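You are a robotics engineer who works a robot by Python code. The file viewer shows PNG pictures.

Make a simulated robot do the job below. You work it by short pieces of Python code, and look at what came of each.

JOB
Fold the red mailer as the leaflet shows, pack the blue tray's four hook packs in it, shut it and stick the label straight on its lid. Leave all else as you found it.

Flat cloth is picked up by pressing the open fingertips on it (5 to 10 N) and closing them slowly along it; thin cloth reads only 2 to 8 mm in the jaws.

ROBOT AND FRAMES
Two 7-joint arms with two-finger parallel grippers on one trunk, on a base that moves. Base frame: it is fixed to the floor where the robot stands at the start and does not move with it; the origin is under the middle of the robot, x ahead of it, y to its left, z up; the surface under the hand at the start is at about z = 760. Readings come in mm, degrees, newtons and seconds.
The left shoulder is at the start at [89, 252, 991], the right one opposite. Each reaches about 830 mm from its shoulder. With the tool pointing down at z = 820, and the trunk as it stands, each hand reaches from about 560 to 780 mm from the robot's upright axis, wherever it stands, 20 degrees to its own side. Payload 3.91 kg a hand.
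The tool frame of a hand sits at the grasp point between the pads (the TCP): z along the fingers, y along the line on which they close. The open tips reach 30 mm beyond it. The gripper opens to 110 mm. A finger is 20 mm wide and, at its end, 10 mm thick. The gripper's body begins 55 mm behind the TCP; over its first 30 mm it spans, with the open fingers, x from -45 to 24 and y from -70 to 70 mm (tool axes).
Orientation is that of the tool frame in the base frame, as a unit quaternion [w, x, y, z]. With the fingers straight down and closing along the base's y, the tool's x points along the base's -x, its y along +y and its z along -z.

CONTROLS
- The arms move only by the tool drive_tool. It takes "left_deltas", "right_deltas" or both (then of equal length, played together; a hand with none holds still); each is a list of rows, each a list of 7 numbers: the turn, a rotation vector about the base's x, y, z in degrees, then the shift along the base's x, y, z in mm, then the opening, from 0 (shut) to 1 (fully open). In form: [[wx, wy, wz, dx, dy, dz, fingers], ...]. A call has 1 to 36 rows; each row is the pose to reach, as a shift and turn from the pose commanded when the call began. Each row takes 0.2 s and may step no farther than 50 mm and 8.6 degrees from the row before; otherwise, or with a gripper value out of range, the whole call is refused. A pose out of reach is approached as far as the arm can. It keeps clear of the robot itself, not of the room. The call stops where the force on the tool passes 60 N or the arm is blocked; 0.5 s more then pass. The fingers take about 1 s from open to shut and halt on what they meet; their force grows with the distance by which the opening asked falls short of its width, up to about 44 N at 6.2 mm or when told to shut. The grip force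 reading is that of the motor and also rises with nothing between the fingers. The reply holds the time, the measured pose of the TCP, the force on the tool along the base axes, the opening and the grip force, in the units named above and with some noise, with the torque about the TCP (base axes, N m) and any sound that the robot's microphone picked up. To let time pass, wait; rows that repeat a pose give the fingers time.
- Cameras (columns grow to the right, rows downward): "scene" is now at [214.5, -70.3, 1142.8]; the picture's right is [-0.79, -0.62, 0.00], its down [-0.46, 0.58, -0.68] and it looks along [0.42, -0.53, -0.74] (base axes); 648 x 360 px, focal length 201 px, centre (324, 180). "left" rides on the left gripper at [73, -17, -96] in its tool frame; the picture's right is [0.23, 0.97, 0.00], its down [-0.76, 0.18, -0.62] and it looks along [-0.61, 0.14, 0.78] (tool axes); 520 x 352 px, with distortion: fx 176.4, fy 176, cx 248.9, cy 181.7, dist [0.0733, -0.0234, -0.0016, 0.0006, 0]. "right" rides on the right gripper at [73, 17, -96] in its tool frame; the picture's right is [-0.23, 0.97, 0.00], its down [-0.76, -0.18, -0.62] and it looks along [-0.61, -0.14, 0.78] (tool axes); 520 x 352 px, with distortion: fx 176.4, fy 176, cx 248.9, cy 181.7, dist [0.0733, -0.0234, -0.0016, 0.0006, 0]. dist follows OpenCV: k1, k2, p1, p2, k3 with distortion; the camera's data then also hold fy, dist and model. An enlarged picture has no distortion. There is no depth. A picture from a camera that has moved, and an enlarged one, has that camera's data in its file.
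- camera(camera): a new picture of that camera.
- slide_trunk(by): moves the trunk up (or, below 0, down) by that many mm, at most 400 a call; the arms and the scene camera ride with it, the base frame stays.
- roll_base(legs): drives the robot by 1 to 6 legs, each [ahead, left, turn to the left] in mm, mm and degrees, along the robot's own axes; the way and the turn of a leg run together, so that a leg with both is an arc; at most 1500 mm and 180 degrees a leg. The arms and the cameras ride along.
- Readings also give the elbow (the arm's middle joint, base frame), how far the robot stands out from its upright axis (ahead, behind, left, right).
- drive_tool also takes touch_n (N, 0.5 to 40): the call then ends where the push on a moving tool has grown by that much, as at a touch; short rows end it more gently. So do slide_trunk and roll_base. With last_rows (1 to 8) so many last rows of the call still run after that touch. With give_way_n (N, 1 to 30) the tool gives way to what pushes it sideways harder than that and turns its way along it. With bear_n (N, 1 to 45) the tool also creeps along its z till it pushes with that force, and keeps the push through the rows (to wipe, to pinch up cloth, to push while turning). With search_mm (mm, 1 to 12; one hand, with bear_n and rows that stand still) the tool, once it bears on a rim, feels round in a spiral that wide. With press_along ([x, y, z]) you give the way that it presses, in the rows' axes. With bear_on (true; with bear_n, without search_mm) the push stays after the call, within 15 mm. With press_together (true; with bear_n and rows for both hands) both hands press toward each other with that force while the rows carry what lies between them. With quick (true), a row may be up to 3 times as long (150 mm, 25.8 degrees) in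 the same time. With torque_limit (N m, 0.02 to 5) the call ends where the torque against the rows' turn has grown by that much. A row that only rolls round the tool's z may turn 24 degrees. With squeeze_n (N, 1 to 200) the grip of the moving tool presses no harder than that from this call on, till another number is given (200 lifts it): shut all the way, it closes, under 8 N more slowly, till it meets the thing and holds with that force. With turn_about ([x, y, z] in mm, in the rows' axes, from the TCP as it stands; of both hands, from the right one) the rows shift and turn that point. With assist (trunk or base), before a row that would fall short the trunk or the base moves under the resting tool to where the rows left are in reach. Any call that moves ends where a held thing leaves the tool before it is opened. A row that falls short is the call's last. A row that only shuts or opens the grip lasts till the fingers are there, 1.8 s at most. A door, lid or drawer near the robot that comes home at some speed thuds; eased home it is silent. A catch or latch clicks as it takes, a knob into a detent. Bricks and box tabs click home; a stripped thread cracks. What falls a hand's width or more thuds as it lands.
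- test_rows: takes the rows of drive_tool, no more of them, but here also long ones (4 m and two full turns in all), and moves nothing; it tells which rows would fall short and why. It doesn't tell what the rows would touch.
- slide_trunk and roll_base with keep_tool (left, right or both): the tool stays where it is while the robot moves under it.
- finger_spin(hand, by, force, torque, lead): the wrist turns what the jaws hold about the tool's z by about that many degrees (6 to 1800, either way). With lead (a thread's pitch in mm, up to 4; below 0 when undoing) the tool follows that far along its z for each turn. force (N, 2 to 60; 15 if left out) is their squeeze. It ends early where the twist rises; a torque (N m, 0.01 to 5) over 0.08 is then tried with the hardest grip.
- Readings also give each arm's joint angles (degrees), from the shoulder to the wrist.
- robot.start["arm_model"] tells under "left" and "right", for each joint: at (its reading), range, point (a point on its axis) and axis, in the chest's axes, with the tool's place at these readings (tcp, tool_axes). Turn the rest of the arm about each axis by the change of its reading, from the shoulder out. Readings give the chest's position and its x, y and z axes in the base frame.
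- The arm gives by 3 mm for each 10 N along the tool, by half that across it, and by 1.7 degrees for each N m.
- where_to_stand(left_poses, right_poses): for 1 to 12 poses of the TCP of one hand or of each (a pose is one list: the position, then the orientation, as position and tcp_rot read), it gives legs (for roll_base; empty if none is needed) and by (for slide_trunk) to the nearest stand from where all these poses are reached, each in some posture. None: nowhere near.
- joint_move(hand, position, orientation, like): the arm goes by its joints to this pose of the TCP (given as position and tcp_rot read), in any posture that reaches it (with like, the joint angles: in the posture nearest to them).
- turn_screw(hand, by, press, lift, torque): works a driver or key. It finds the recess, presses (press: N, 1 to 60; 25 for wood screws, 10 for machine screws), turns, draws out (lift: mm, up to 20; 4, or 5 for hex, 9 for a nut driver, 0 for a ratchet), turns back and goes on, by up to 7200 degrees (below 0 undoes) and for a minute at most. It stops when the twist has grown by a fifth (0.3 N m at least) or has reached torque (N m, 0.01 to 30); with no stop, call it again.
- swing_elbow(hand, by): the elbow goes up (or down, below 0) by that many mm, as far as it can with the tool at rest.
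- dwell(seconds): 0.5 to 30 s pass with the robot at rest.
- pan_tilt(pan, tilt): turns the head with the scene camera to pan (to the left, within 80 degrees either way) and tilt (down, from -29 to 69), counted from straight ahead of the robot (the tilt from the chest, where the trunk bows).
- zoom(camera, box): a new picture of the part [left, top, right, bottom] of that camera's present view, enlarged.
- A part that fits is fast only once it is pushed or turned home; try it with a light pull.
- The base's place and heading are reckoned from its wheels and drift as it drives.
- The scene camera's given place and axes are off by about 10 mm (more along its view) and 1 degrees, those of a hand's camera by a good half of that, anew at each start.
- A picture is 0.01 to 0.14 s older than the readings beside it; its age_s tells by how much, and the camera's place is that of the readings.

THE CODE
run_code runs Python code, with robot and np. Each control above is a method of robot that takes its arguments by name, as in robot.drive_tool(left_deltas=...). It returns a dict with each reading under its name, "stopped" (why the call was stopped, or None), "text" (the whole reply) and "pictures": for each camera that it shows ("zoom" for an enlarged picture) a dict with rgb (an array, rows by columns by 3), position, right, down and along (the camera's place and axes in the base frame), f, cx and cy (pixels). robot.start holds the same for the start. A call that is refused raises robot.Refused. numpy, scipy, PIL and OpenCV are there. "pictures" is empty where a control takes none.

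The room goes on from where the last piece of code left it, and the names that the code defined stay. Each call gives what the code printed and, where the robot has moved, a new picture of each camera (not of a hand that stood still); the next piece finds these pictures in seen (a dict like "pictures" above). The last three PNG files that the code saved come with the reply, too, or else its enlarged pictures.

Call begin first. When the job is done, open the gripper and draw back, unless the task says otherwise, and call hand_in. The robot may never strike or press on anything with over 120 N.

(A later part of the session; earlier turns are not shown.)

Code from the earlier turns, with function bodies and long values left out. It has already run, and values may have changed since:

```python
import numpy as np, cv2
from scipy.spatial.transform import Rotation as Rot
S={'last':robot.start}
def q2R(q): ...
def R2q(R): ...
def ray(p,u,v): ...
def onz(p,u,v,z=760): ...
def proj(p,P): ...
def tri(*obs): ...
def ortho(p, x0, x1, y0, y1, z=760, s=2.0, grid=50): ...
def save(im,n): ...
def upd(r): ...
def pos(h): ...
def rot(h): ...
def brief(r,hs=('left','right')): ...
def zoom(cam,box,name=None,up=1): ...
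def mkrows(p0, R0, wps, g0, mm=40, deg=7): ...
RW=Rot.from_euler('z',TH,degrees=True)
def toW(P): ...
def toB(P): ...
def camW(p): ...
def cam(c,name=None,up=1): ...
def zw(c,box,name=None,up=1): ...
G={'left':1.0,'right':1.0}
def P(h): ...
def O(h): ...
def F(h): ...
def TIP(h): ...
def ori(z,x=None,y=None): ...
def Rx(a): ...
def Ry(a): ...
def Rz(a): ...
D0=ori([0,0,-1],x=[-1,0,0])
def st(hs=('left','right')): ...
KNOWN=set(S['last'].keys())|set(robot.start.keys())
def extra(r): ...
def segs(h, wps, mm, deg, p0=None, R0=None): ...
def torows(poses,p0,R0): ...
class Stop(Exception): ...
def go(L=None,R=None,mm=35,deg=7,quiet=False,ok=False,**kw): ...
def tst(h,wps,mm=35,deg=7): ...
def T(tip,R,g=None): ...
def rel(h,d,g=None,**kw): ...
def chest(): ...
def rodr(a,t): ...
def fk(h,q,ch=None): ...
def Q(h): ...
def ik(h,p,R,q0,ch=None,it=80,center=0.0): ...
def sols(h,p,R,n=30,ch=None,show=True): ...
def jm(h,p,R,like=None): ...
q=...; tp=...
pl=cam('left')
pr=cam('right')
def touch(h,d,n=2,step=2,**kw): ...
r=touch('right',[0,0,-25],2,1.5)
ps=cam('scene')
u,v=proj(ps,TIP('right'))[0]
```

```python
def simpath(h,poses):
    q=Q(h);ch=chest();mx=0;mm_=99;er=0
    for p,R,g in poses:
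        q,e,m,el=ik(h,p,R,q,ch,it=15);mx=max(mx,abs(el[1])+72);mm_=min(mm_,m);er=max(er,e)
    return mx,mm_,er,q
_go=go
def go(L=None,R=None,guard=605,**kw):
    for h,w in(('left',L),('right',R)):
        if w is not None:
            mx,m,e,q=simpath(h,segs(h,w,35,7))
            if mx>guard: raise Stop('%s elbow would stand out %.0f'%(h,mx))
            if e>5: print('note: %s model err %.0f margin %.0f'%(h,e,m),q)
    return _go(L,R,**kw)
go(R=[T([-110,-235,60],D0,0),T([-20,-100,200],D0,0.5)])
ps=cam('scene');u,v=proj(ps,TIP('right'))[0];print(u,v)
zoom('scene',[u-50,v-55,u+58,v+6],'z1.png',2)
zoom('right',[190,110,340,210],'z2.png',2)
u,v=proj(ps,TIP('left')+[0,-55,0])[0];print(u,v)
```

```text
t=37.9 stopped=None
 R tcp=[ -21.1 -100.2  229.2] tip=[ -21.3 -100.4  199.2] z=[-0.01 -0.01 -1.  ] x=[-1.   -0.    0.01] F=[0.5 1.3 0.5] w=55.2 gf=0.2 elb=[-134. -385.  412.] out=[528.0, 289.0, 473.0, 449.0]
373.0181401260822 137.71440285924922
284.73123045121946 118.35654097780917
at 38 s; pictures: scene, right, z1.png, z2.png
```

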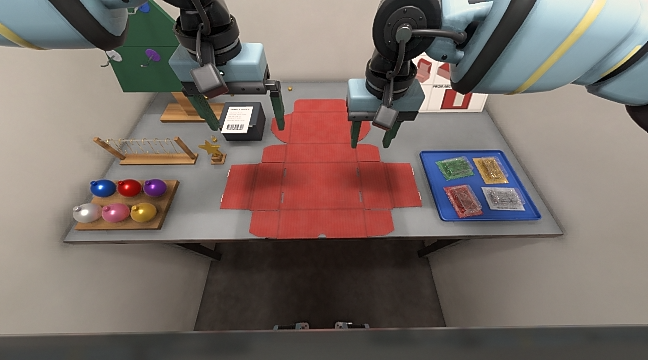

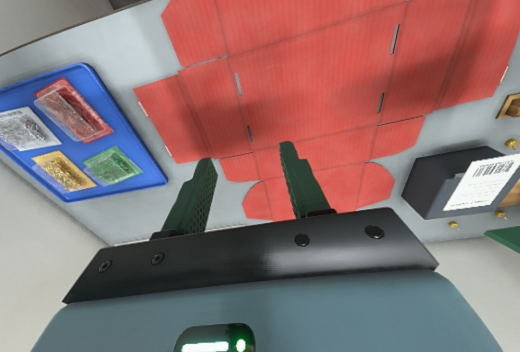

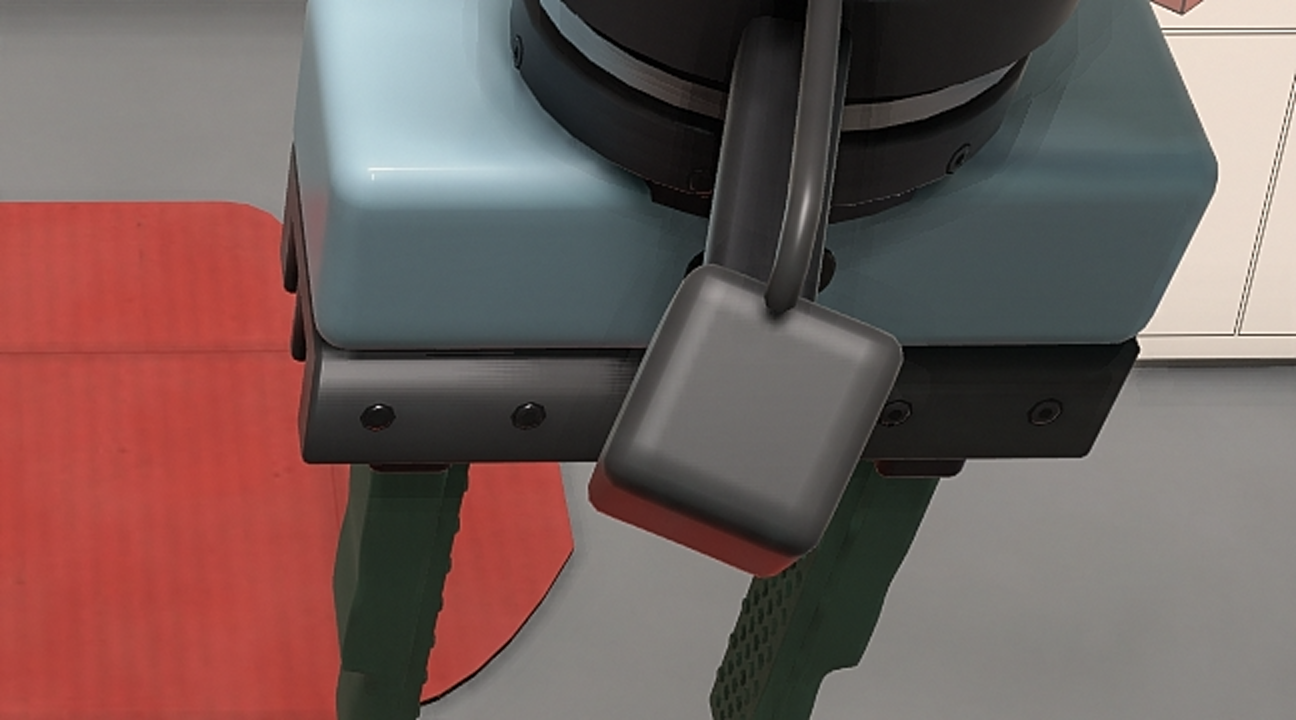

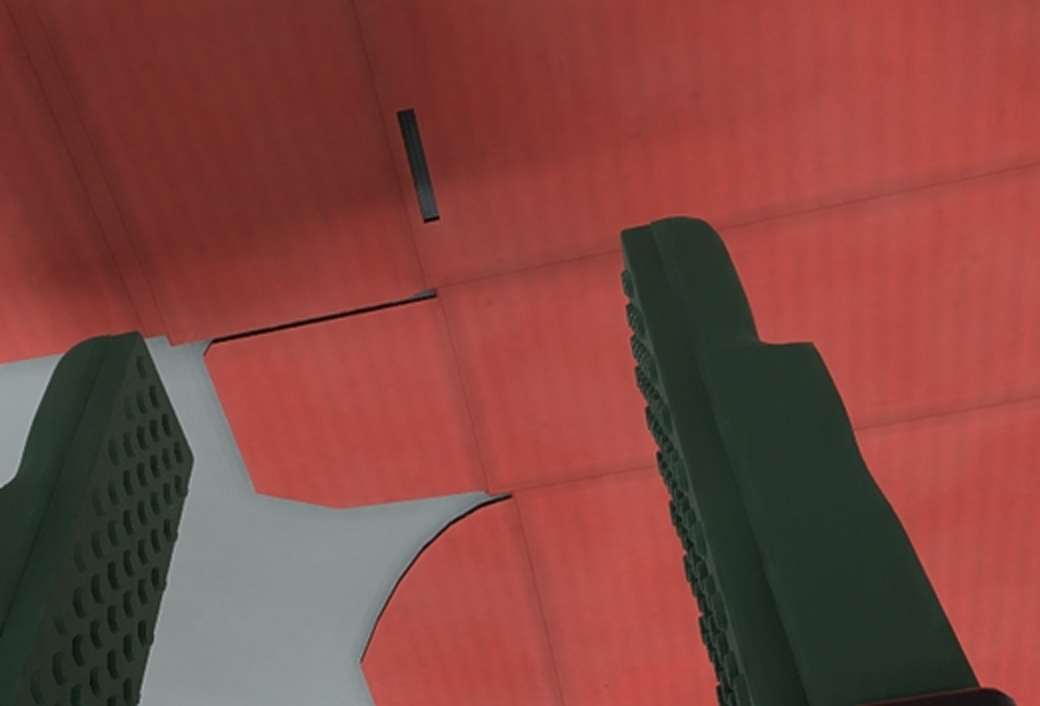

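```python
VIEWS=[]
def grab(c):
    p=cam(c);p['cam']=c;VIEWS.append(p);return p
go(L=[T([-20,170,260],D0,1)],R=[T([-20,-170,260],D0,1)],quiet=True)
grab('left');grab('right')
z=zw('scene',[180,90,460,246]);z['cam']='scene';z['base']=cam('scene');VIEWS.append(z)
for h,s in(('right',-1),('left',1)):
    k=h[0].upper()
    for tip,R in [([60,s*30,150],Ry(15)*D0),([40,s*40,170],Rz(-s*70)*Ry(10)*D0),([80,s*90,170],Rz(s*45)*Ry(15)*D0)]:
        w=[T(tip,R,1)]
        if tst(h,w):
            go(**{k:w});grab(h)
    go(**{k:[T([-20,s*170,260],D0,1)]})
save(np.vstack([np.hstack([v['rgb'] for v in VIEWS if v['cam']==c]) for c in('left','right')]) if len(VIEWS)==9 else VIEWS[-1]['rgb'],'m.png')
```

```text
right every row is in reach
t=40.6 stopped=None
 R tcp=[ 72.3 -28.  178.5] tip=[ 64.5 -28.1 149.5] z=[-0.26 -0.   -0.97] x=[-0.97  0.    0.26] F=[-0.1 -0.2  0. ] w=109.7 gf=0.0 elb=[-103. -240.  374.] out=[681.0, 289.0, 500.0, 316.0]
right right hand would fall short: row 10, 11 (row 10: joint 7 at its end (1 is at the shoulder); short by 5.0 mm and 9.0 degrees; another posture of the arm reaches the last pose; with assist the robot looks for a place from which the rows are in reach)
right every row is in reach
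t=42.4 stopped=None
 R tcp=[  83.2 -100.   200.9] tip=[ 77.8 -94.6 171.9] z=[-0.18  0.18 -0.97] x=[-0.68  0.69  0.26] F=[-0.1 -0.1 -0.1] w=109.7 gf=0.0 elb=[-115. -340.  384.] out=[674.0, 289.0, 500.0, 410.0]
t=44.2 stopped=None
 R tcp=[ -21.5 -168.2  289.5] tip=[ -21.5 -168.2  259.5] z=[ 0.  0. -1.] x=[-1.   -0.01 -0.  ] F=[0.1 0.8 0.4] w=109.7 gf=0.0 elb=[-167. -434.  433.] out=[529.0, 289.0, 500.0, 506.0]
left every row is in reach
t=45.8 stopped=None
 L tcp=[ 62.3  28.9 179.5] tip=[ 54.5  28.9 150.5] z=[-0.26  0.   -0.97] x=[-0.97  0.    0.26] F=[-0.  -0.5 -0.3] w=110.2 gf=0.0 elb=[-103.  251.  391.] out=[672.0, 289.0, 317.0, 505.0]
left left hand would fall short: row 9, 10, 11 (row 9: joint 7 at its end (1 is at the shoulder); short by 2.0 mm and 4.0 degrees; another posture of the arm reaches the last pose; with assist the robot looks for a place from which the rows are in reach)
left every row is in reach
t=47.5 stopped=None
 L tcp=[ 89.3  96.8 200.3] tip=[ 83.9  91.2 171.3] z=[-0.18 -0.19 -0.97] x=[-0.68 -0.68  0.26] F=[ 0.6  0.4 -0.6] w=110.2 gf=0.2 elb=[-112.  331.  403.] out=[681.0, 289.0, 401.0, 505.0]
t=49.4 stopped=None
 L tcp=[-18.3 169.9 288.5] tip=[-18.3 169.9 258.5] z=[ 0.  0. -1.] x=[-1. -0. -0.] F=[-0.1 -0.2  0.4] w=110.2 gf=0.0 elb=[-169.  438.  463.] out=[531.0, 289.0, 501.0, 505.0]
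at 49 s; pictures: scene, right, left, m.png
```

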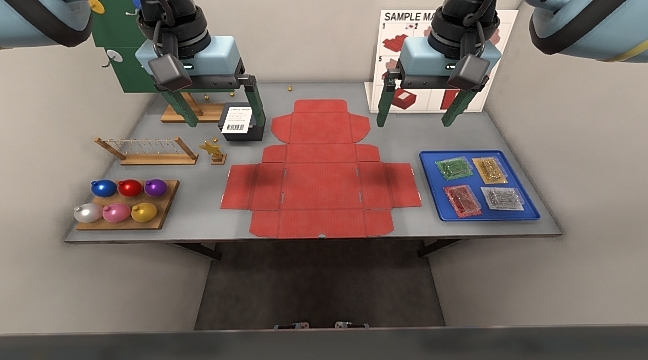

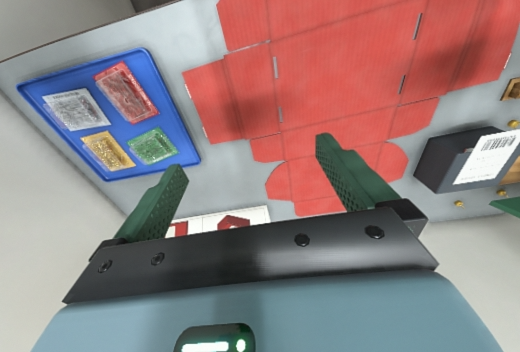

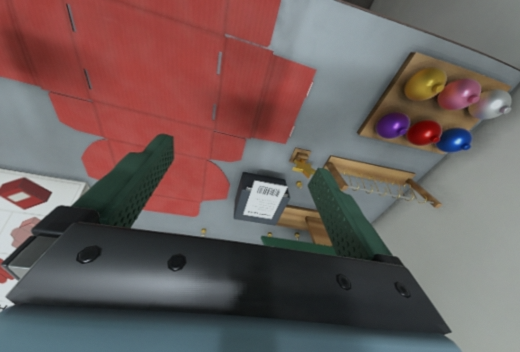

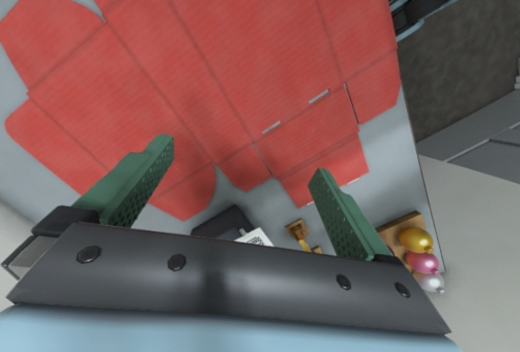

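```python
from scipy.optimize import least_squares
from scipy import ndimage as ndi
def corr(p,c):
    q=dict(p);M=np.stack([p['right'],p['down'],p['along']],1)
    q['position']=p['position']+M@c[:3];M2=M@Rot.from_rotvec(np.radians(c[3:])).as_matrix()
    q['right'],q['down'],q['along']=M2.T;return q
def pj(p,X):
    D=X-p['position'];cz=D@p['along'];a=D@p['right']/cz;b=D@p['down']/cz;r2=a*a+b*b
    if p.get('dist') is not None:
        k1,k2,p1,p2,k3=p['dist'];k=1+k1*r2+k2*r2**2
        a,b=a*k+2*p1*a*b+p2*(r2+2*a*a),b*k+p1*(r2+2*b*b)+2*p2*a*b
    u=p['f']*a+p['cx'];v=p.get('fy',p['f'])*b+p['cy'];u=np.where((cz<=0)|(r2>3.6),-100,u)
    return u,v
def edgepts(v):
    im=v['rgb'].astype(float);R_,G_,B_=im[...,0],im[...,1],im[...,2]
    red=(R_-G_)/(R_+G_+1)
    grey=(np.abs(red)<0.06)&(G_>75)&(np.abs(B_-G_)<0.12*G_)
    lab,n=ndi.label(red>0.17);sz=np.bincount(lab.ravel());sz[0]=0;m=np.isin(lab,np.where(sz>1500)[0])
    d=cv2.GaussianBlur(R_-G_,(0,0),0.7)
    e=m&~ndi.binary_erosion(m,border_value=1)
    gy,gx=np.gradient(cv2.GaussianBlur(m.astype(float),(0,0),1.5));out=[]
    for r_,c_ in zip(*np.nonzero(e)):
        g=np.array([gx[r_,c_],gy[r_,c_]]);n_=np.linalg.norm(g)
        if n_<0.15: continue
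        g/=n_;ts=np.linspace(-4,4,33);cs=c_+g[0]*ts;rs=r_+g[1]*ts
        if cs.min()<0 or rs.min()<0 or cs.max()>im.shape[1]-1 or rs.max()>im.shape[0]-1: continue
        if not grey[int(round(rs[0])),int(round(cs[0]))]: continue
        pr_=ndi.map_coordinates(d,[rs,cs],order=1);h_=(pr_[0]+pr_[-1])/2;i=np.argmax(pr_>h_)
        if i==0: continue
        t=ts[i-1]+(h_-pr_[i-1])/(pr_[i]-pr_[i-1])*.25;out.append((c_+g[0]*t,r_+g[1]*t))
    return np.array(out)
def norm(p,uv):
    if p.get('dist') is not None:
        K=np.array([[p['f'],0,p['cx']],[0,p['fy'],p['cy']],[0,0,1.]])
        return cv2.undistortPointsIter(uv.reshape(-1,1,2),K,np.array(p['dist']),None,None,(3,100,1e-9)).reshape(-1,2)
    return (uv-[p['cx'],p['cy']])/p['f']
def back(p,n,z=1.5):
    d=p['along']+n[:,:1]*p['right']+n[:,1:]*p['down'];return (p['position']+d*((z-p['position'][2])/d[:,2:]))[:,:2]
for v in VIEWS: v['n']=norm(v,edgepts(v)+0.5)
# edges: axis, sign, param index, range on the other axis (abs for y)
def assign(X,s,tol):
    x,y=X[:,0],np.abs(X[:,1]);k=np.full(len(X),-1)
    k[(abs(y-s[0])<tol)&(abs(x)>92)&(abs(x)<132)]=0
    k[(abs(y-s[1])<tol)&(abs(x)<16)]=1
    k[(abs(y-s[2])<tol)&(x>238)&(x<275)]=2
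    k[(abs(y-s[3])<tol)&(x>330)&(x<362)]=3
    k[(abs(x-s[4])<tol)&(y<70)]=4
    k[(abs(abs(x)-s[5])<tol)&(y>235)&(y<270)]=5
    k[(abs(abs(x)-s[6])<tol)&(y>128)&(y<150)&(x>0)]=6
    return k
CI={'left':0,'right':1,'scene':2}
def pts_(v,th):
    c=th[6*CI[v['cam']]:][:6];X=back(corr(v,c),v['n'])-th[18:20]
    a=np.radians(th[20]);return X@np.array([[np.cos(a),-np.sin(a)],[np.sin(a),np.cos(a)]])
def res(th,KS):
    out=[]
    for v,k in zip(VIEWS,KS):
        X=pts_(v,th)[k>=0];kk=k[k>=0];s=th[21:]
        out.append(np.where(kk<4,np.abs(X[:,1]),np.abs(X[:,0]))-s[kk])
    pr_=np.r_[th[:12]/np.tile([4,4,4,.5,.5,.5],2),th[12:18]/[10,10,15,1.2,1.2,1.2]]*1.5
    return np.concatenate(out+[pr_])
th=np.r_[np.zeros(18),1,-4,0,191,283,177,101,388,74,156.]
zs=VIEWS[2];X=back(zs,zs['n']);print(X.min(0),X.max(0))
M=np.stack([zs['right'],zs['down'],zs['along']],1);th[12:15]=M.T@np.array([389-X[:,0].max(),-4-(X[:,1].max()+X[:,1].min())/2,0])
for tol in(14,8,5,4):
    KS=[assign(pts_(v,th),th[21:],tol) for v in VIEWS]
    o=least_squares(res,th,args=(KS,),loss='soft_l1');th=o.x
    print(tol,[int((k>=0).sum()) for k in KS],np.std(o.fun))
np.set_printoptions(precision=2);print(th[:18].reshape(3,6),th[18:]);np.set_printoptions(precision=1)
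im=np.zeros((1200,1200,3),'u1')
for v,col in zip(VIEWS,[(255,0,0),(0,255,0),(255,255,255),(0,255,255),(255,255,0),(255,0,255),(80,80,255)]):
    for x,y in pts_(v,th): cv2.circle(im,(int(600-2*y),int(820-2*x)),1,col,-1)
save(im,'m.png')
```

```text
[-182.7 -272.2] [355. 297.]
14 [232, 189, 439, 202, 209, 177, 190] 1.7697773927565548
8 [230, 190, 435, 202, 195, 179, 185] 0.38262061717224144
5 [231, 193, 436, 204, 197, 179, 185] 0.3855795163715592
4 [231, 193, 436, 204, 197, 179, 185] 0.38557952143961544
[[ -0.16  -6.75   5.12  -0.03   0.61  -0.45]
 [  2.84  -3.33  -1.71   0.06  -0.06  -0.1 ]
 [  4.13 -13.1   14.57   0.72   0.65   0.44]] [ -2.3    0.84   0.24 189.52 280.59 176.61 102.44 385.15  74.26 153.96]
at 49 s; pictures: m.png
```

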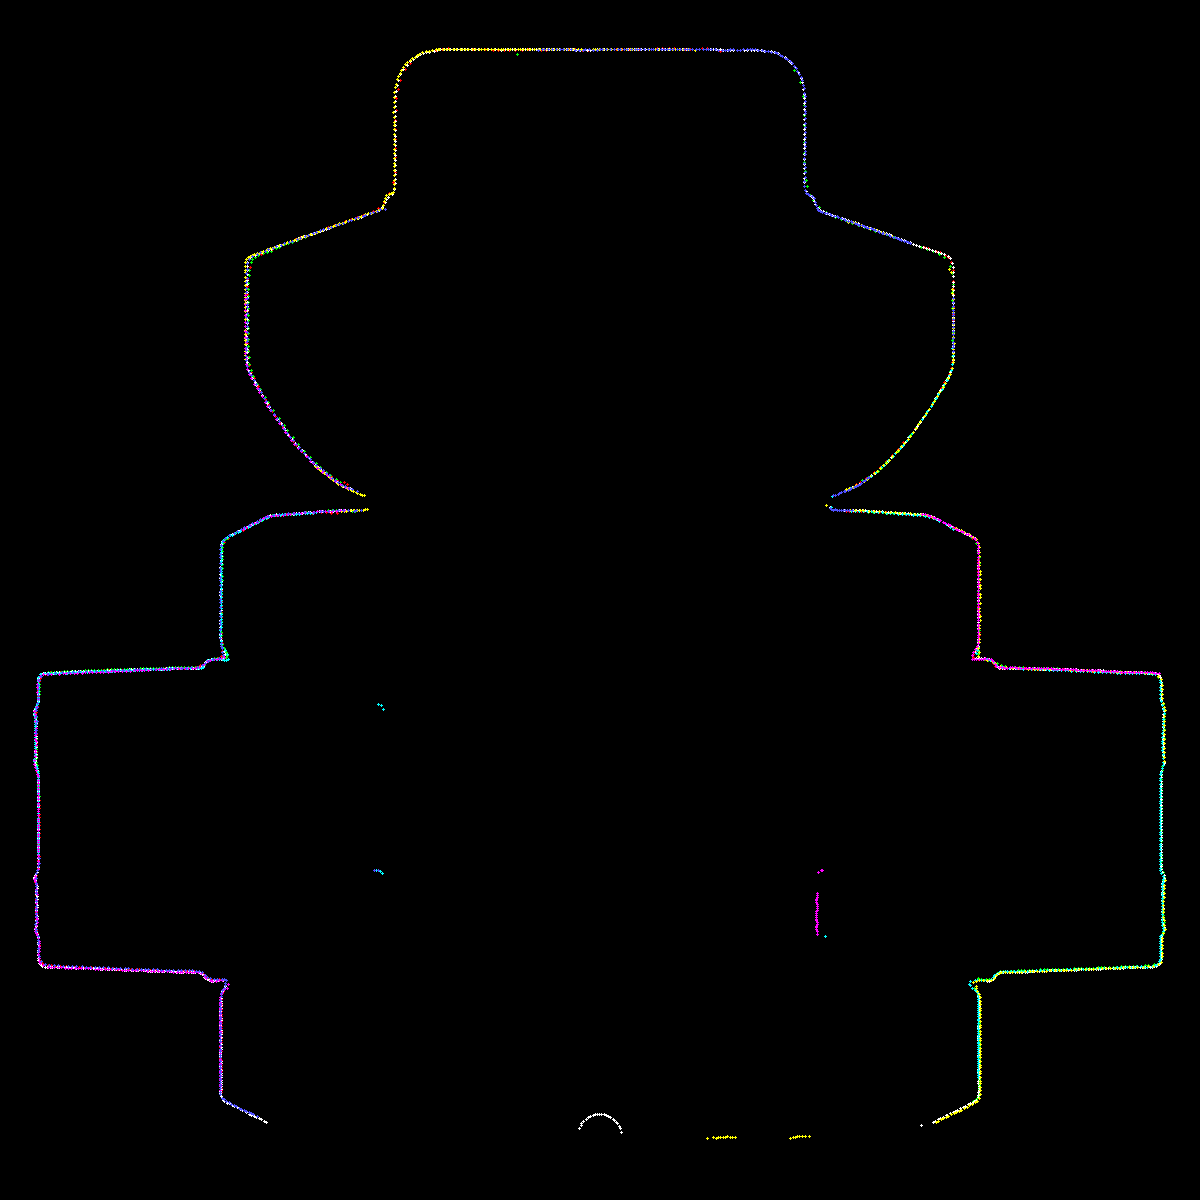

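```python
CAL={c:th[6*i:6*i+6].copy() for c,i in CI.items()}
def fix(p,c):
    q=corr(camW(p),CAL[c]);q['cx']-=.5;q['cy']-=.5;q['cam']=c;return q
def cam(c,name=None,up=1):
    p=fix(robot.camera(camera=c)['pictures'][c],c)
    if name: save(cv2.resize(p['rgb'],None,fx=up,fy=up,interpolation=cv2.INTER_CUBIC),name)
    return p
def zw(c,box,name=None,up=1): return fix(zoom(c,box,name,up),c)
def draw(p,lines,name,up=2,col=(255,255,0)):
    im=cv2.resize(p['rgb'],None,fx=up,fy=up,interpolation=cv2.INTER_CUBIC)
    for L in lines:
        L=np.array(L,float)
        if len(L)>1: L=np.vstack([np.linspace(a,b,8) for a,b in zip(L[:-1],L[1:])])
        u,v=pj(p,L);pts=np.stack([(u+.5)*up,(v+.5)*up],1)
        if len(L)==1: cv2.drawMarker(im,tuple(int(x) for x in pts[0]),col,cv2.MARKER_CROSS,9,1)
        else:
            for a,b,ua,ub in zip(pts[:-1],pts[1:],u[:-1],u[1:]):
                if ua!=-100 and ub!=-100 and np.abs(np.r_[a,b]).max()<1e4: cv2.line(im,tuple(int(x) for x in a),tuple(int(x) for x in b),col,1,cv2.LINE_AA)
    save(im,name);return im
def tiplines(h):
    w=S['last'][h+'_width']/2;out=[]
    for s in(1,-1):
        out.append([P(h)+O(h).apply(x) for x in([10,s*w,0],[10,s*w,30],[-10,s*w,30],[-10,s*w,0])])
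    return out
a=draw(zw('left',[120,100,360,240]),tiplines('left'),'z1.png')
a=draw(zw('right',[140,100,380,240]),tiplines('right'),'z2.png')
z=zw('scene',[180,90,460,246]);save(ortho(z,-180,400,-300,300,1.5,2.2),'o1.png')
```

```text
at 49 s; pictures: z1.png, z2.png, o1.png
```

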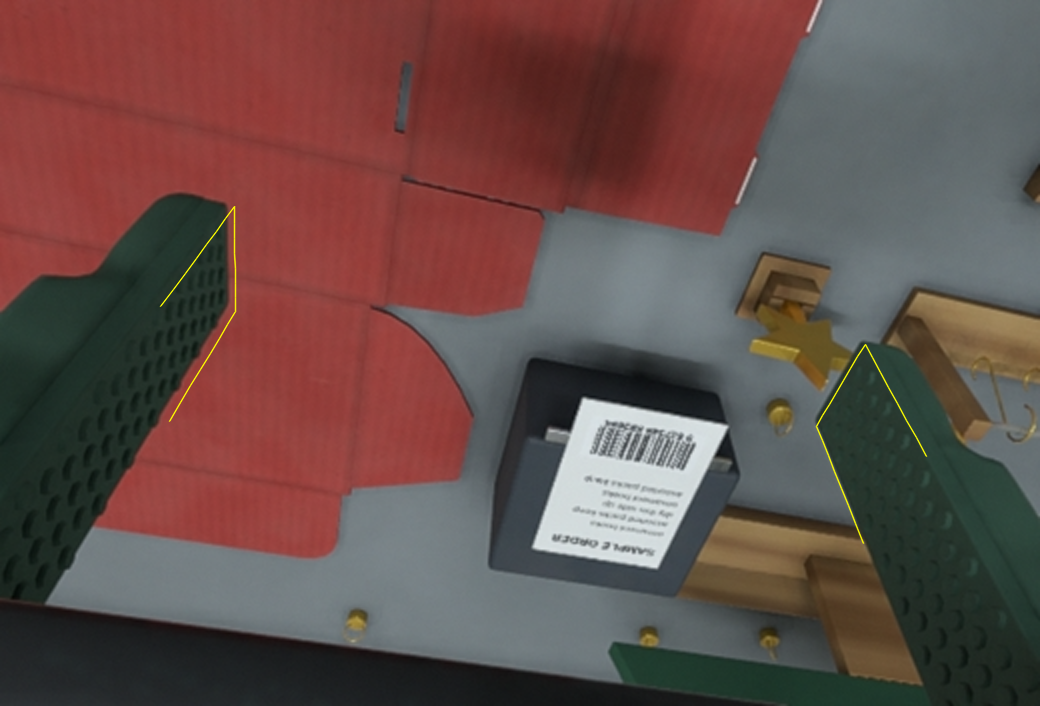

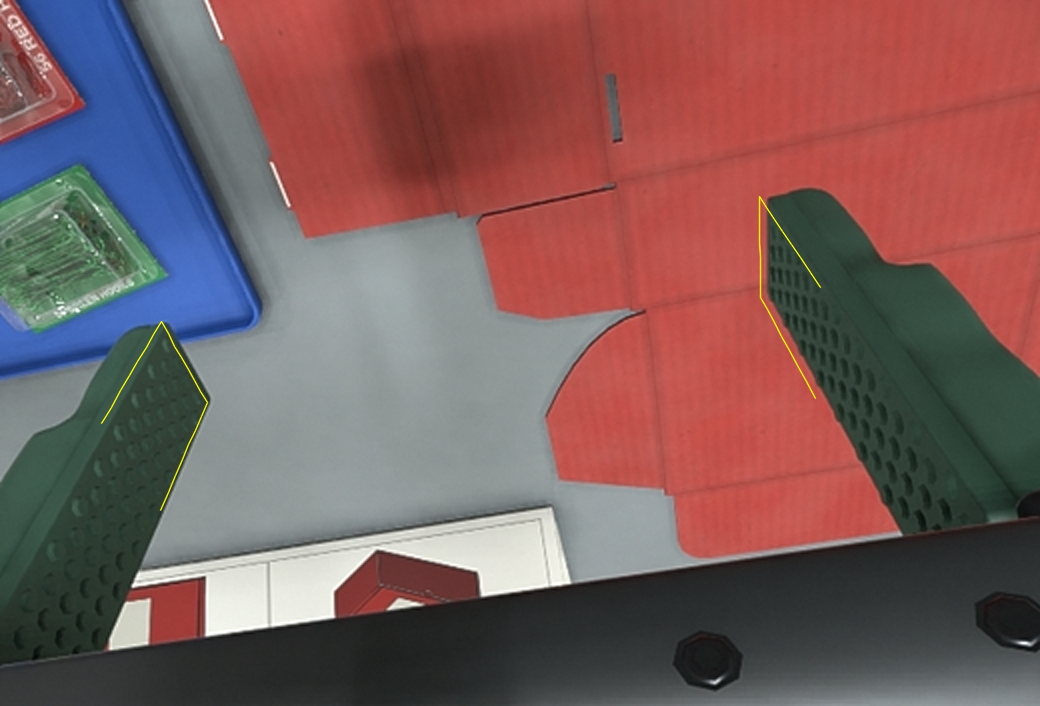

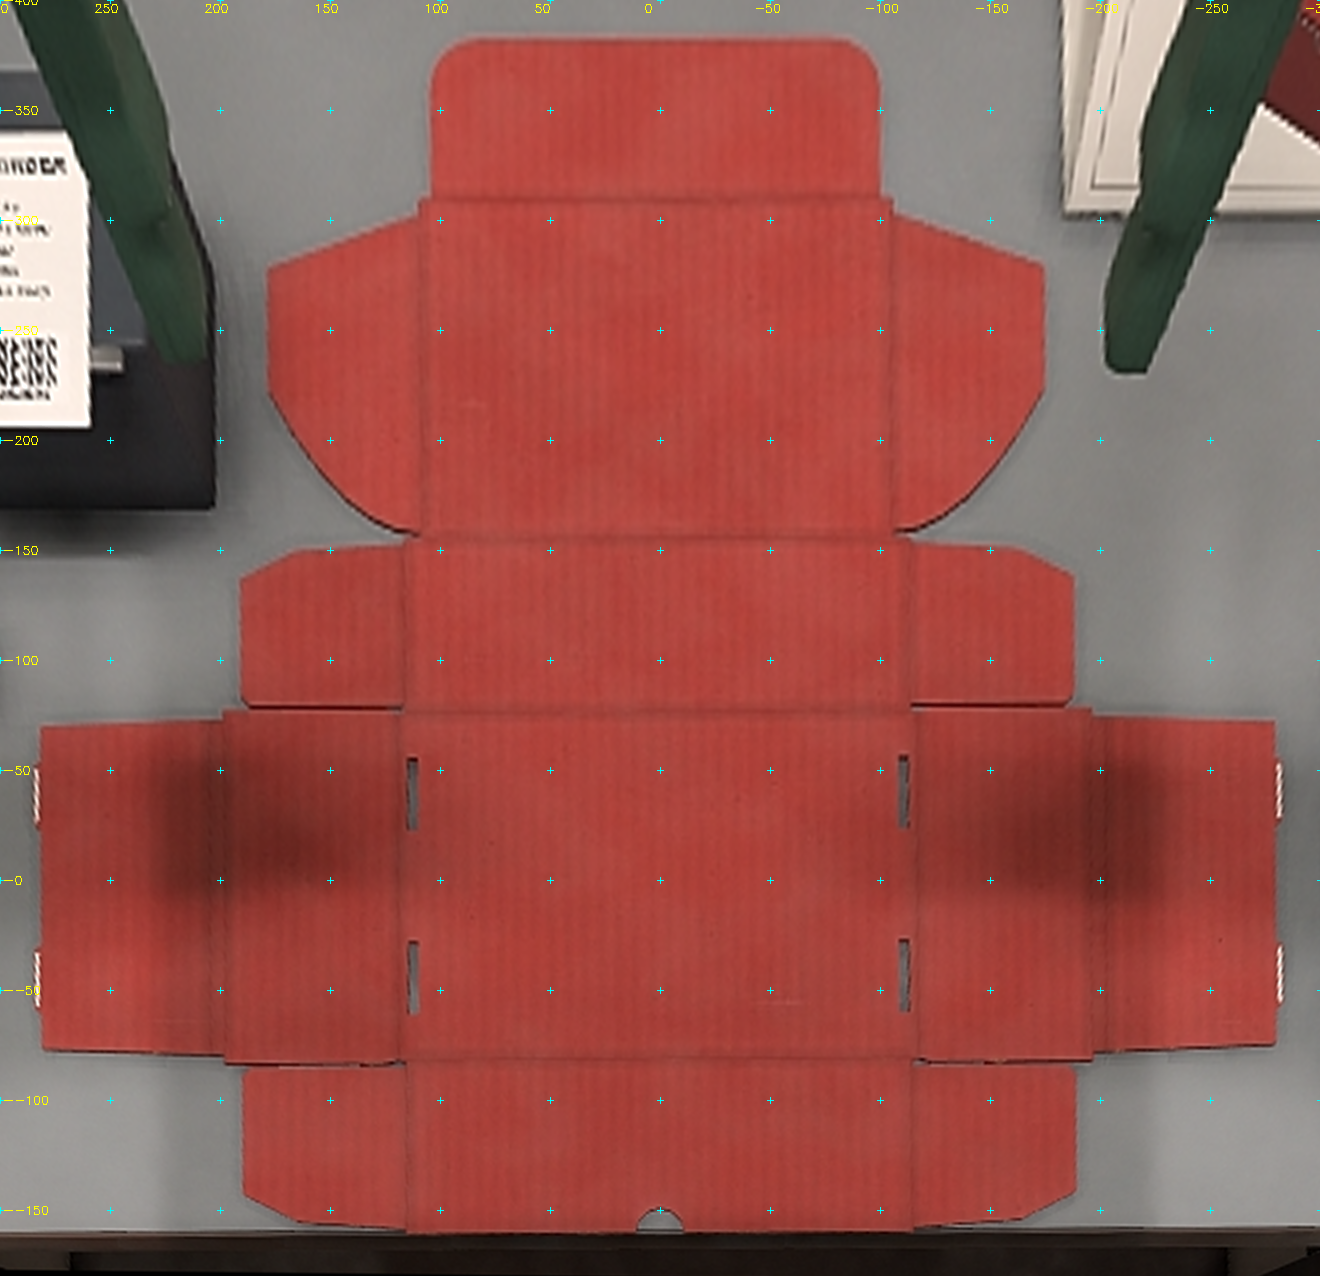

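```python
BX={'x':-2.3,'y':0.84,'a':0.24}
def B(p): return Rz(BX['a']).apply(np.array(p,float))+[BX['x'],BX['y'],0]
def toM(p): return Rz(-BX['a']).apply(np.array(p,float)-[BX['x'],BX['y'],0])
def BR(R): return Rz(BX['a'])*R
ANG=dict(f=0,b=0,lid=0,tuck=0,efL=0,efR=0,ebL=0,ebR=0,sL=0,sR=0,tL=0,tR=0,iL=0,iR=0,wL=0,wR=0)
def hinge(pt,ax,a):
    R=Rot.from_rotvec(np.array(ax,float)*np.radians(a));pt=np.array(pt,float)
    return lambda X: R.apply(np.array(X,float)-pt)+pt
def panels(A=None,**kw):
    A=dict(ANG if A is None else A);A.update(kw);Z=0.8;out={};fn={}
    def add(n,f,poly): fn[n]=f;out[n]=B(f([[x,y,Z] for x,y in poly+poly[:1]]))
    add('floor',lambda X:np.array(X,float),[(79,117.5),(79,-117.5),(-79,-117.5),(-79,117.5)])
    hf=hinge([-79,0,Z],[0,1,0],A['f']);hb=hinge([79,0,Z],[0,-1,0],A['b'])
    add('f',hf,[(-79,115.3),(-158.3,115.3),(-158.3,-115.3),(-79,-115.3)])
    add('b',hb,[(79,115.3),(158,115.3),(158,-115.3),(79,-115.3)])
    hl0=hinge([158,0,Z],[0,-1,0],A['lid']);hl=lambda X:hb(hl0(X))
    add('lid',hl,[(158,107),(312,107),(312,-107),(158,-107)])
    ht=hinge([312,0,Z],[0,-1,0],A['tuck'])
    add('tuck',lambda X:hl(ht(X)),[(312,102.4),(365,102.4),(379,96.5),(385,82),(385,-82),(379,-96.5),(365,-102.4),(312,-102.4)])
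    for n,s in(('L',1),('R',-1)):
        ear=[(82,115.3),(82,189.5),(140,189.5),(152,165),(155.5,115.3)]
        e1=hinge([0,s*115.3,Z],[s,0,0],A['ef'+n]);e2=hinge([0,s*115.3,Z],[s,0,0],A['eb'+n])
        add('ef'+n,lambda X,e=e1:hf(e(X)),[(-x,s*y) for x,y in ear]);add('eb'+n,lambda X,e=e2:hb(e(X)),[(x,s*y) for x,y in ear])
        w=hinge([0,s*107,Z],[s,0,0],A['w'+n])
        add('w'+n,lambda X,w=w:hl(w(X)),[(x,s*y) for x,y in[(161,107),(162,118),(174,138),(195,157),(225,176.6),(281,176.6),(306,107)]])
        h1=hinge([0,s*117.5,Z],[s,0,0],A['s'+n]);h2=hinge([0,s*197.3,Z],[s,0,0],A['t'+n]);h3=hinge([0,s*203.5,Z],[s,0,0],A['i'+n])
        add('s'+n,h1,[(80,s*117.5),(80,s*197.3),(-80,s*197.3),(-80,s*117.5)])
        add('i'+n,lambda X,h1=h1,h2=h2,h3=h3:h1(h2(h3(X))),[(76,s*203.5),(73.2,s*280.6),(-73.2,s*280.6),(-76,s*203.5)])
    panels.fn=fn
    return out
def goto(h,tip,R,g=None,tol=1.0,**kw):
    k=h[0].upper();r=go(**{k:[T(tip,R,g)]},quiet=True,**kw)
    if np.linalg.norm(TIP(h)-tip)>tol and not r['stopped']: r=go(**{k:[T(tip,R,g)]},quiet=True)
    st((h,));return r
def bear(h,n,rows=4,**kw):
    r=upd(robot.drive_tool(**{h+'_deltas':[[0,0,0,0,0,0,G[h]]]*rows},bear_n=n,**kw));extra(r);st((h,));return r
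def feel(t=0.6):
    r=upd(robot.dwell(seconds=t));print('FL',F('left'),'FR',F('right'));return r
RP=Rx(-15)*D0;print(RP.apply([0,0,1]))
go(L=[T([0,70,80],RP,0),T([0,70,12],RP,0)],R=[T([-180,-70,80],D0,0)])
touch('left',[0,0,-20],3,1.5)
bear('left',14,bear_on=True,press_along=[0,0,-1])
goto('right',np.array([-178,-60,-4.]),D0,0)
feel()
```

```text
[ 0.  -0.3 -1. ]
t=51.4 stopped=None
 L tcp=[-0.4 78.  41.6] tip=[-0.4 70.3 12.6] z=[-0.   -0.26 -0.97] x=[-1.    0.01  0.  ] F=[-0.6  0.3  0.1] w=0.0 gf=33.0 elb=[-133.  385.  322.]
 R tcp=[-178.9  -69.3  111.5] tip=[-178.9  -69.4   81.5] z=[-0. -0. -1.] x=[-1.  0.  0.] F=[ 0.2  0.7 -0.1] w=0.0 gf=32.9 elb=[-127. -371.  343.] out=[551.0, 290.0, 454.0, 438.0]
  >> stopped in row 7 (left hand): the force on the tool changed by as much as was asked; the commanded pose now lies on the row's line, as far along as the tool got
t=53.4 stopped=stopped in row 7 (left hand): the force on the tool changed by as much as was asked; the commanded pose now lies on the row's line, as far along as the tool got
 L tcp=[-1.3 79.2 33.7] tip=[-1.3 71.6  4.7] z=[-0.   -0.25 -0.97] x=[-1.  0.  0.] F=[-0.5  0.4  1. ] w=0.0 gf=32.9 elb=[-137.  386.  316.] out=[549.0, 290.0, 454.0, 439.0]
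  >> left_mean force: [-1.08, 1.72, 9.77]
  >> left_still pressing with: 14
  >> right_mean force: [0.17, -0.06, 0.15]
t=54.3 stopped=None
 L tcp=[-1.5 78.6 32.8] tip=[-1.6 71.   3.8] z=[-0.   -0.25 -0.97] x=[-1.  0.  0.] F=[-3.1  2.3 14.5] w=0.0 gf=33.4 elb=[-135.  385.  314.] out=[549.0, 290.0, 454.0, 439.0]
  >> left_still pressing with: 14
  >> left_still pressing with: 14
t=56.5 stopped=None
 R tcp=[-178.1  -60.3   24.9] tip=[-178.1  -60.3   -5.1] z=[-0.  0. -1.] x=[-1. -0.  0.] F=[ 0.1 -0.1 -0.2] w=0.0 gf=32.6 elb=[-133. -355.  291.] out=[549.0, 291.0, 453.0, 428.0]
FL [-1.8  1.4 14.4] FR [ 0.7 -0.5  0.6]
at 57 s; pictures: scene, right, left
```

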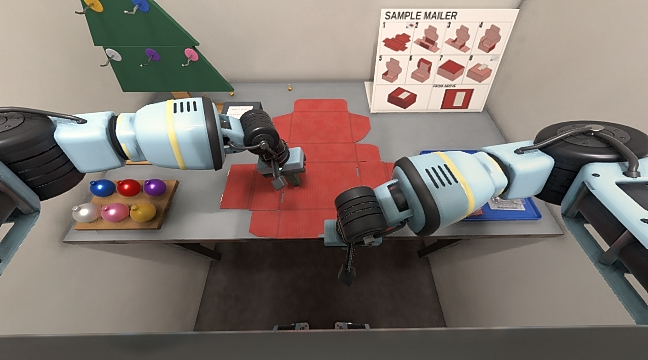

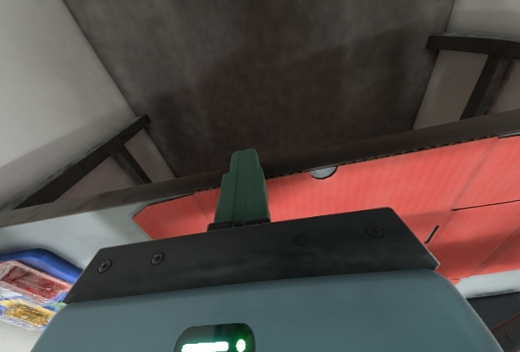

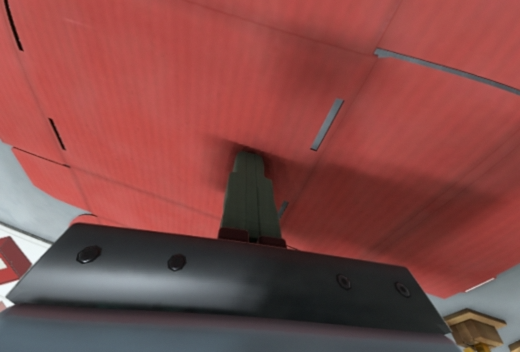

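```python
KNOWN|={'left_mean force','right_mean force','left_still pressing with','right_still pressing with'}
touch('right',[12,0,0],3,0.7);feel()
```

```text
>> stopped in row 17 (right hand): the force on the tool changed by as much as was asked; the commanded pose now lies on the row's line, as far along as the tool got
t=61.1 stopped=stopped in row 17 (right hand): the force on the tool changed by as much as was asked; the commanded pose now lies on the row's line, as far along as the tool got
 R tcp=[-170.8  -60.3   26.1] tip=[-170.9  -60.2   -3.9] z=[-0.  0. -1.] x=[-1. -0.  0.] F=[-0.8  0.7 -0.1] w=0.0 gf=32.6 elb=[-134. -359.  291.] out=[549.0, 291.0, 453.0, 428.0]
FL [-2.2  1.1 13.5] FR [-0.5  0.2  0. ]
at 62 s; pictures: scene, right
```

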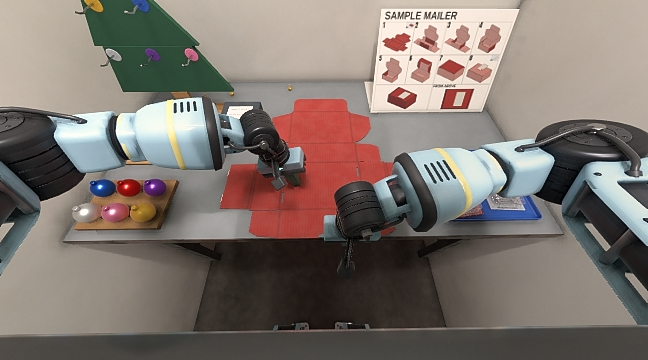

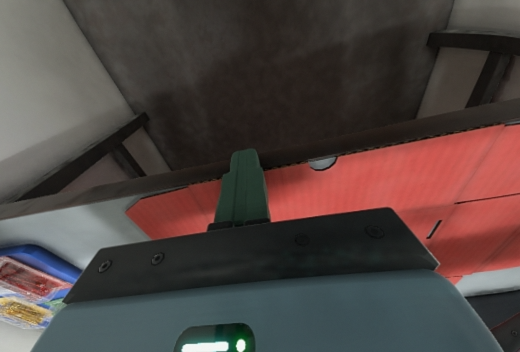

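```python
def wb(v): return [float(x) for x in RW.apply(np.array(v,float))]
def drv(h,offs,**kw):
    rows=[[0,0,0]+wb(o)+[G[h]] for o in offs]
    if 'press_along' in kw: kw['press_along']=wb(kw['press_along'])
    r=upd(robot.drive_tool(**{h+'_deltas':rows},**kw));extra(r);st((h,));return r
drv('right',[[0,0,0]]*4+[[0,0,2.5*i] for i in range(1,7)],bear_n=4,press_along=[1,0,0])
feel()
zoom('right',[110,90,400,286],'z1.png',2)
```

```text
t=64.0 stopped=None
 R tcp=[-165.4  -58.3   40.5] tip=[-165.2  -58.2   10.5] z=[ 0.01  0.   -1.  ] x=[-1.   -0.   -0.01] F=[ 0.4  0.4 -0.4] w=0.0 gf=32.4 elb=[-133. -357.  300.] out=[549.0, 290.0, 453.0, 428.0]
FL [-1.4  0.1 13. ] FR [ 0.4 -0.1  0.1]
at 65 s; pictures: scene, right, z1.png
```

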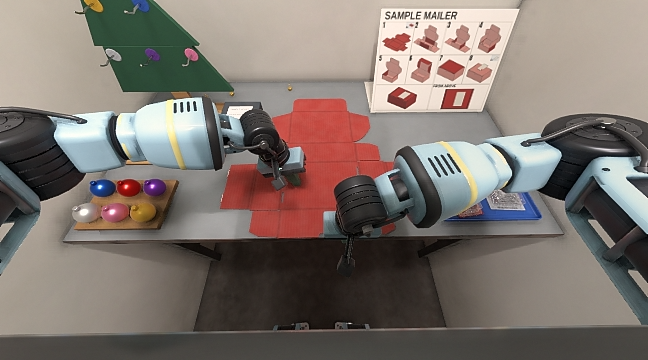

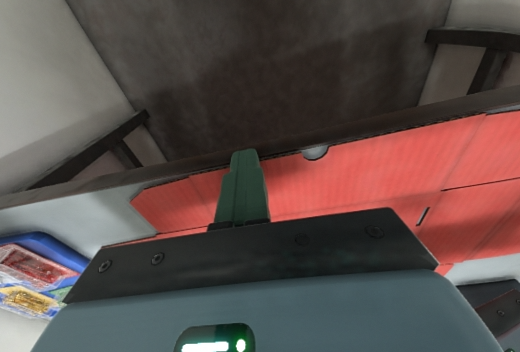

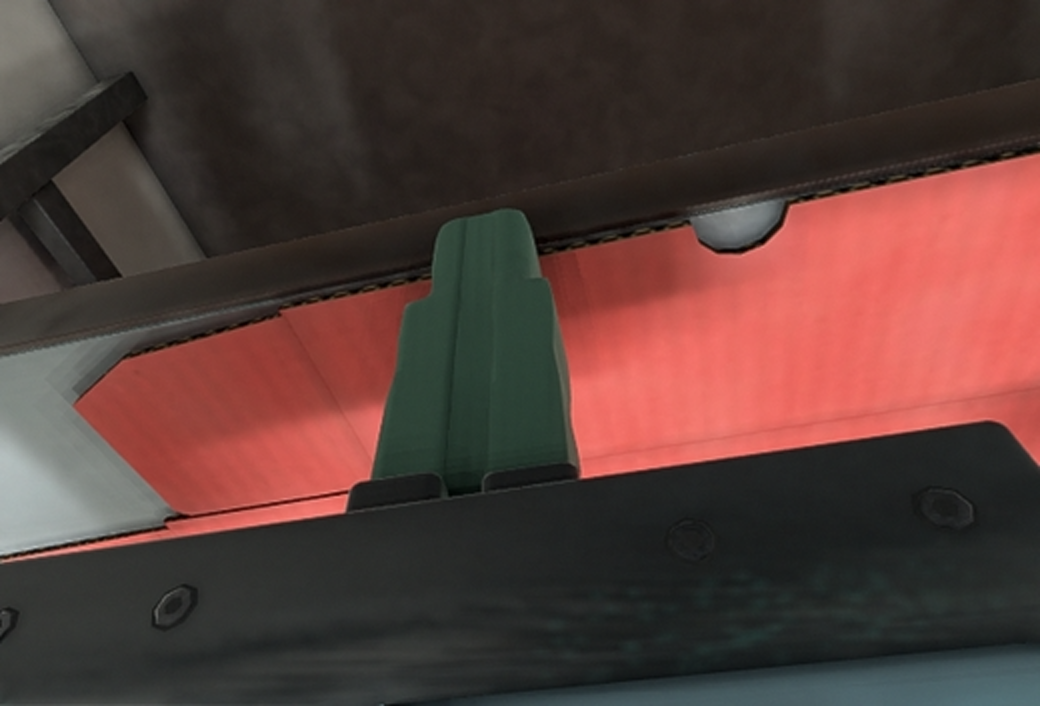

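```python
def ov(c,name,box=None,up=2,names=None,**kw):
    p=cam(c) if box is None else zw(c,box)
    pn=panels(**kw);draw(p,[v for k,v in pn.items() if names is None or k in names],name,up);return p
ov('right','z1.png',[60,60,460,330]);ov('scene','z2.png',[190,90,470,250]);ov('left','z3.png')
```

```text
at 65 s; pictures: z1.png, z2.png, z3.png
```

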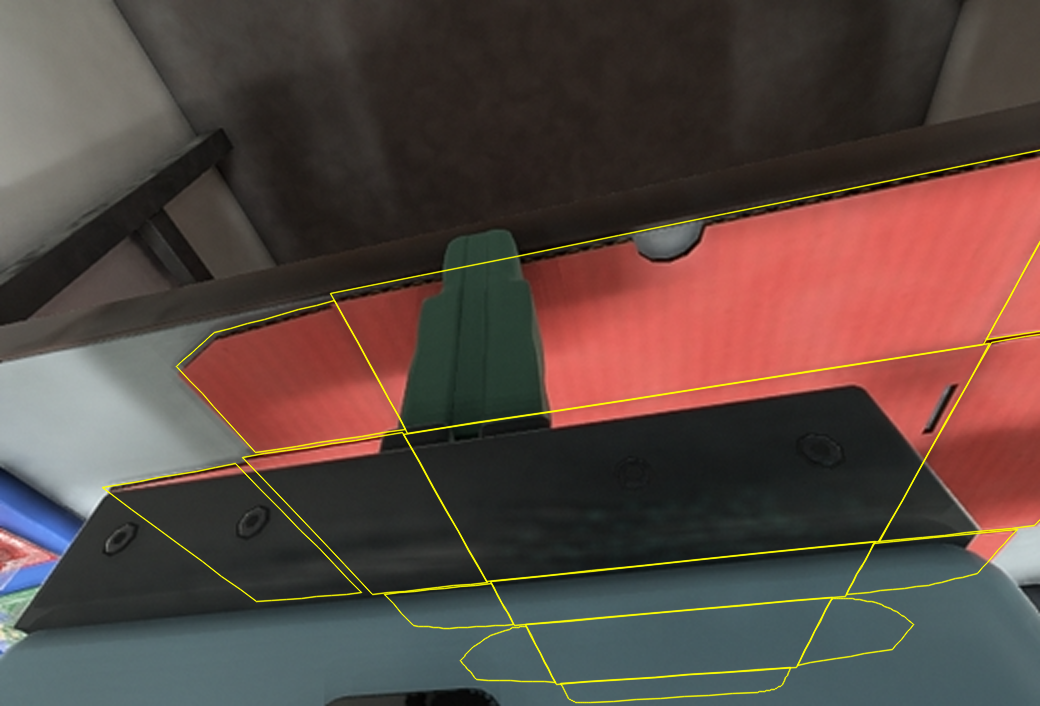

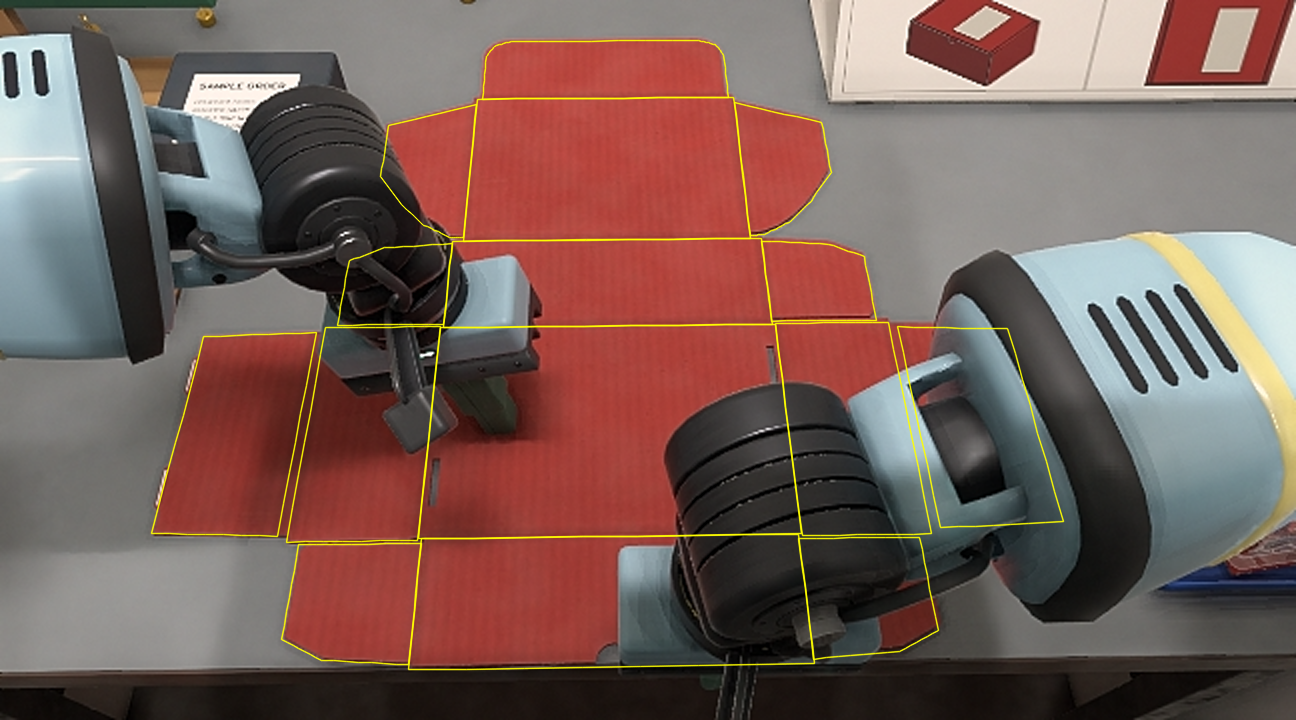

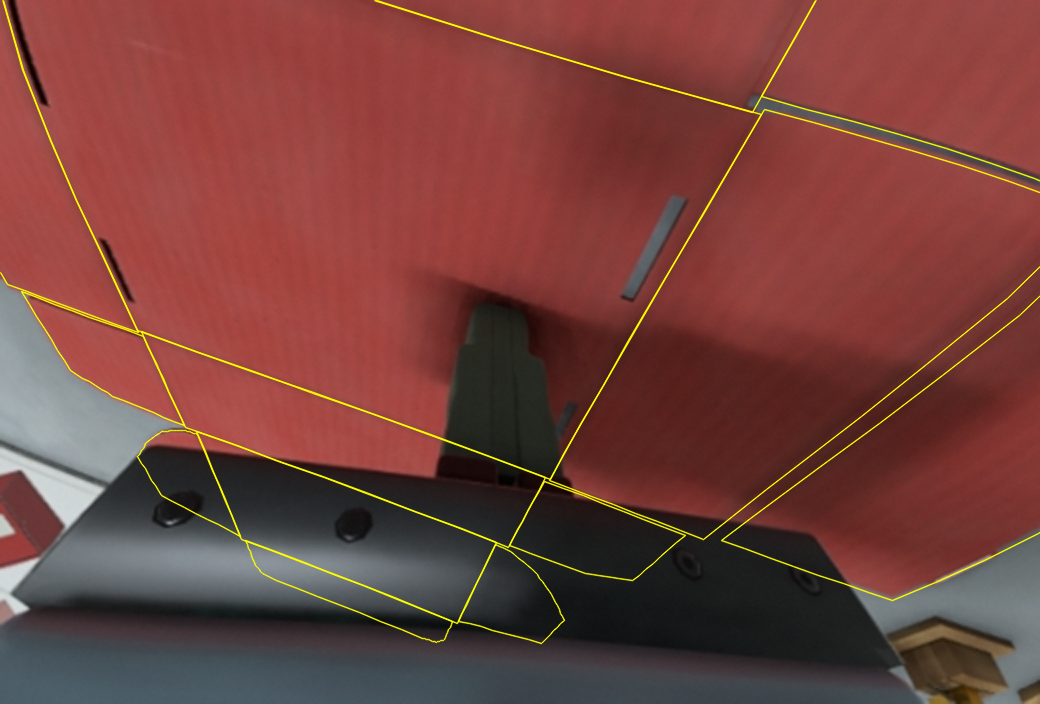

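```python
go(R=[T([-178,-58,12],D0)],quiet=True);goto('right',np.array([-175,-58,-22.]),D0,0)
feel(1)
touch('right',[8,0,0],3,0.5)
def steps(h,offs,t=0.6):
    for o in offs:
        r=upd(robot.drive_tool(**{h+'_deltas':[[0,0,0]+wb(o)+[G[h]]]*4}));extra(r)
        print(np.array(o),'tip',TIP(h),'mF',RW.inv().apply(r[h+'_mean force']),'other',RW.inv().apply(r[('left' if h=='right' else 'right')+'_mean force']),r['stopped'])
steps('right',[[1,0,0],[0.7,0,0],[0,0,3],[0,0,3],[0.4,0,3]])
ov('right','z1.png',[60,60,460,330])
```

```text
t=66.9 stopped=None
 R tcp=[-173.8  -58.5    8.7] tip=[-173.7  -58.4  -21.3] z=[ 0.  0. -1.] x=[-1.    0.01 -0.  ] F=[-0.   0.2  1. ] w=0.0 gf=33.4 elb=[-135. -354.  279.] out=[549.0, 290.0, 453.0, 425.0]
FL [-0.5  1.5 13.8] FR [0.7 0.  0.3]
  >> stopped in row 15 (right hand): the force on the tool changed by as much as was asked; the commanded pose now lies on the row's line, as far along as the tool got
t=71.4 stopped=stopped in row 15 (right hand): the force on the tool changed by as much as was asked; the commanded pose now lies on the row's line, as far along as the tool got
 R tcp=[-168.8  -58.2    8.8] tip=[-168.8  -58.2  -21.2] z=[ 0.  0. -1.] x=[-1.    0.01  0.  ] F=[-0.9  0.6 -0.4] w=0.0 gf=33.2 elb=[-137. -355.  280.] out=[549.0, 290.0, 453.0, 425.0]
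[1 0 0] tip [-168.8  -58.1  -21.4] mF [-1.6 -0.1  1.6] other [-0.5  1.1 13.4] None
[0.7 0.  0. ] tip [-168.7  -58.2  -21.5] mF [-3.8  0.5 -0.4] other [-0.6  0.8 13.2] None
[0 0 3] tip [-168.8  -57.7  -19.1] mF [-3.4 -0.1 -2.2] other [-0.5  1.2 13.2] None
[0 0 3] tip [-167.8  -59.   -17.5] mF [-4.  -0.1 -3. ] other [-0.7  1.4 13.3] None
[0.4 0.  3. ] tip [-168.3  -58.1  -14.4] mF [-5.7  0.2 -4. ] other [-0.1  1.4 13.2] None
at 76 s; pictures: scene, right, z1.png
```

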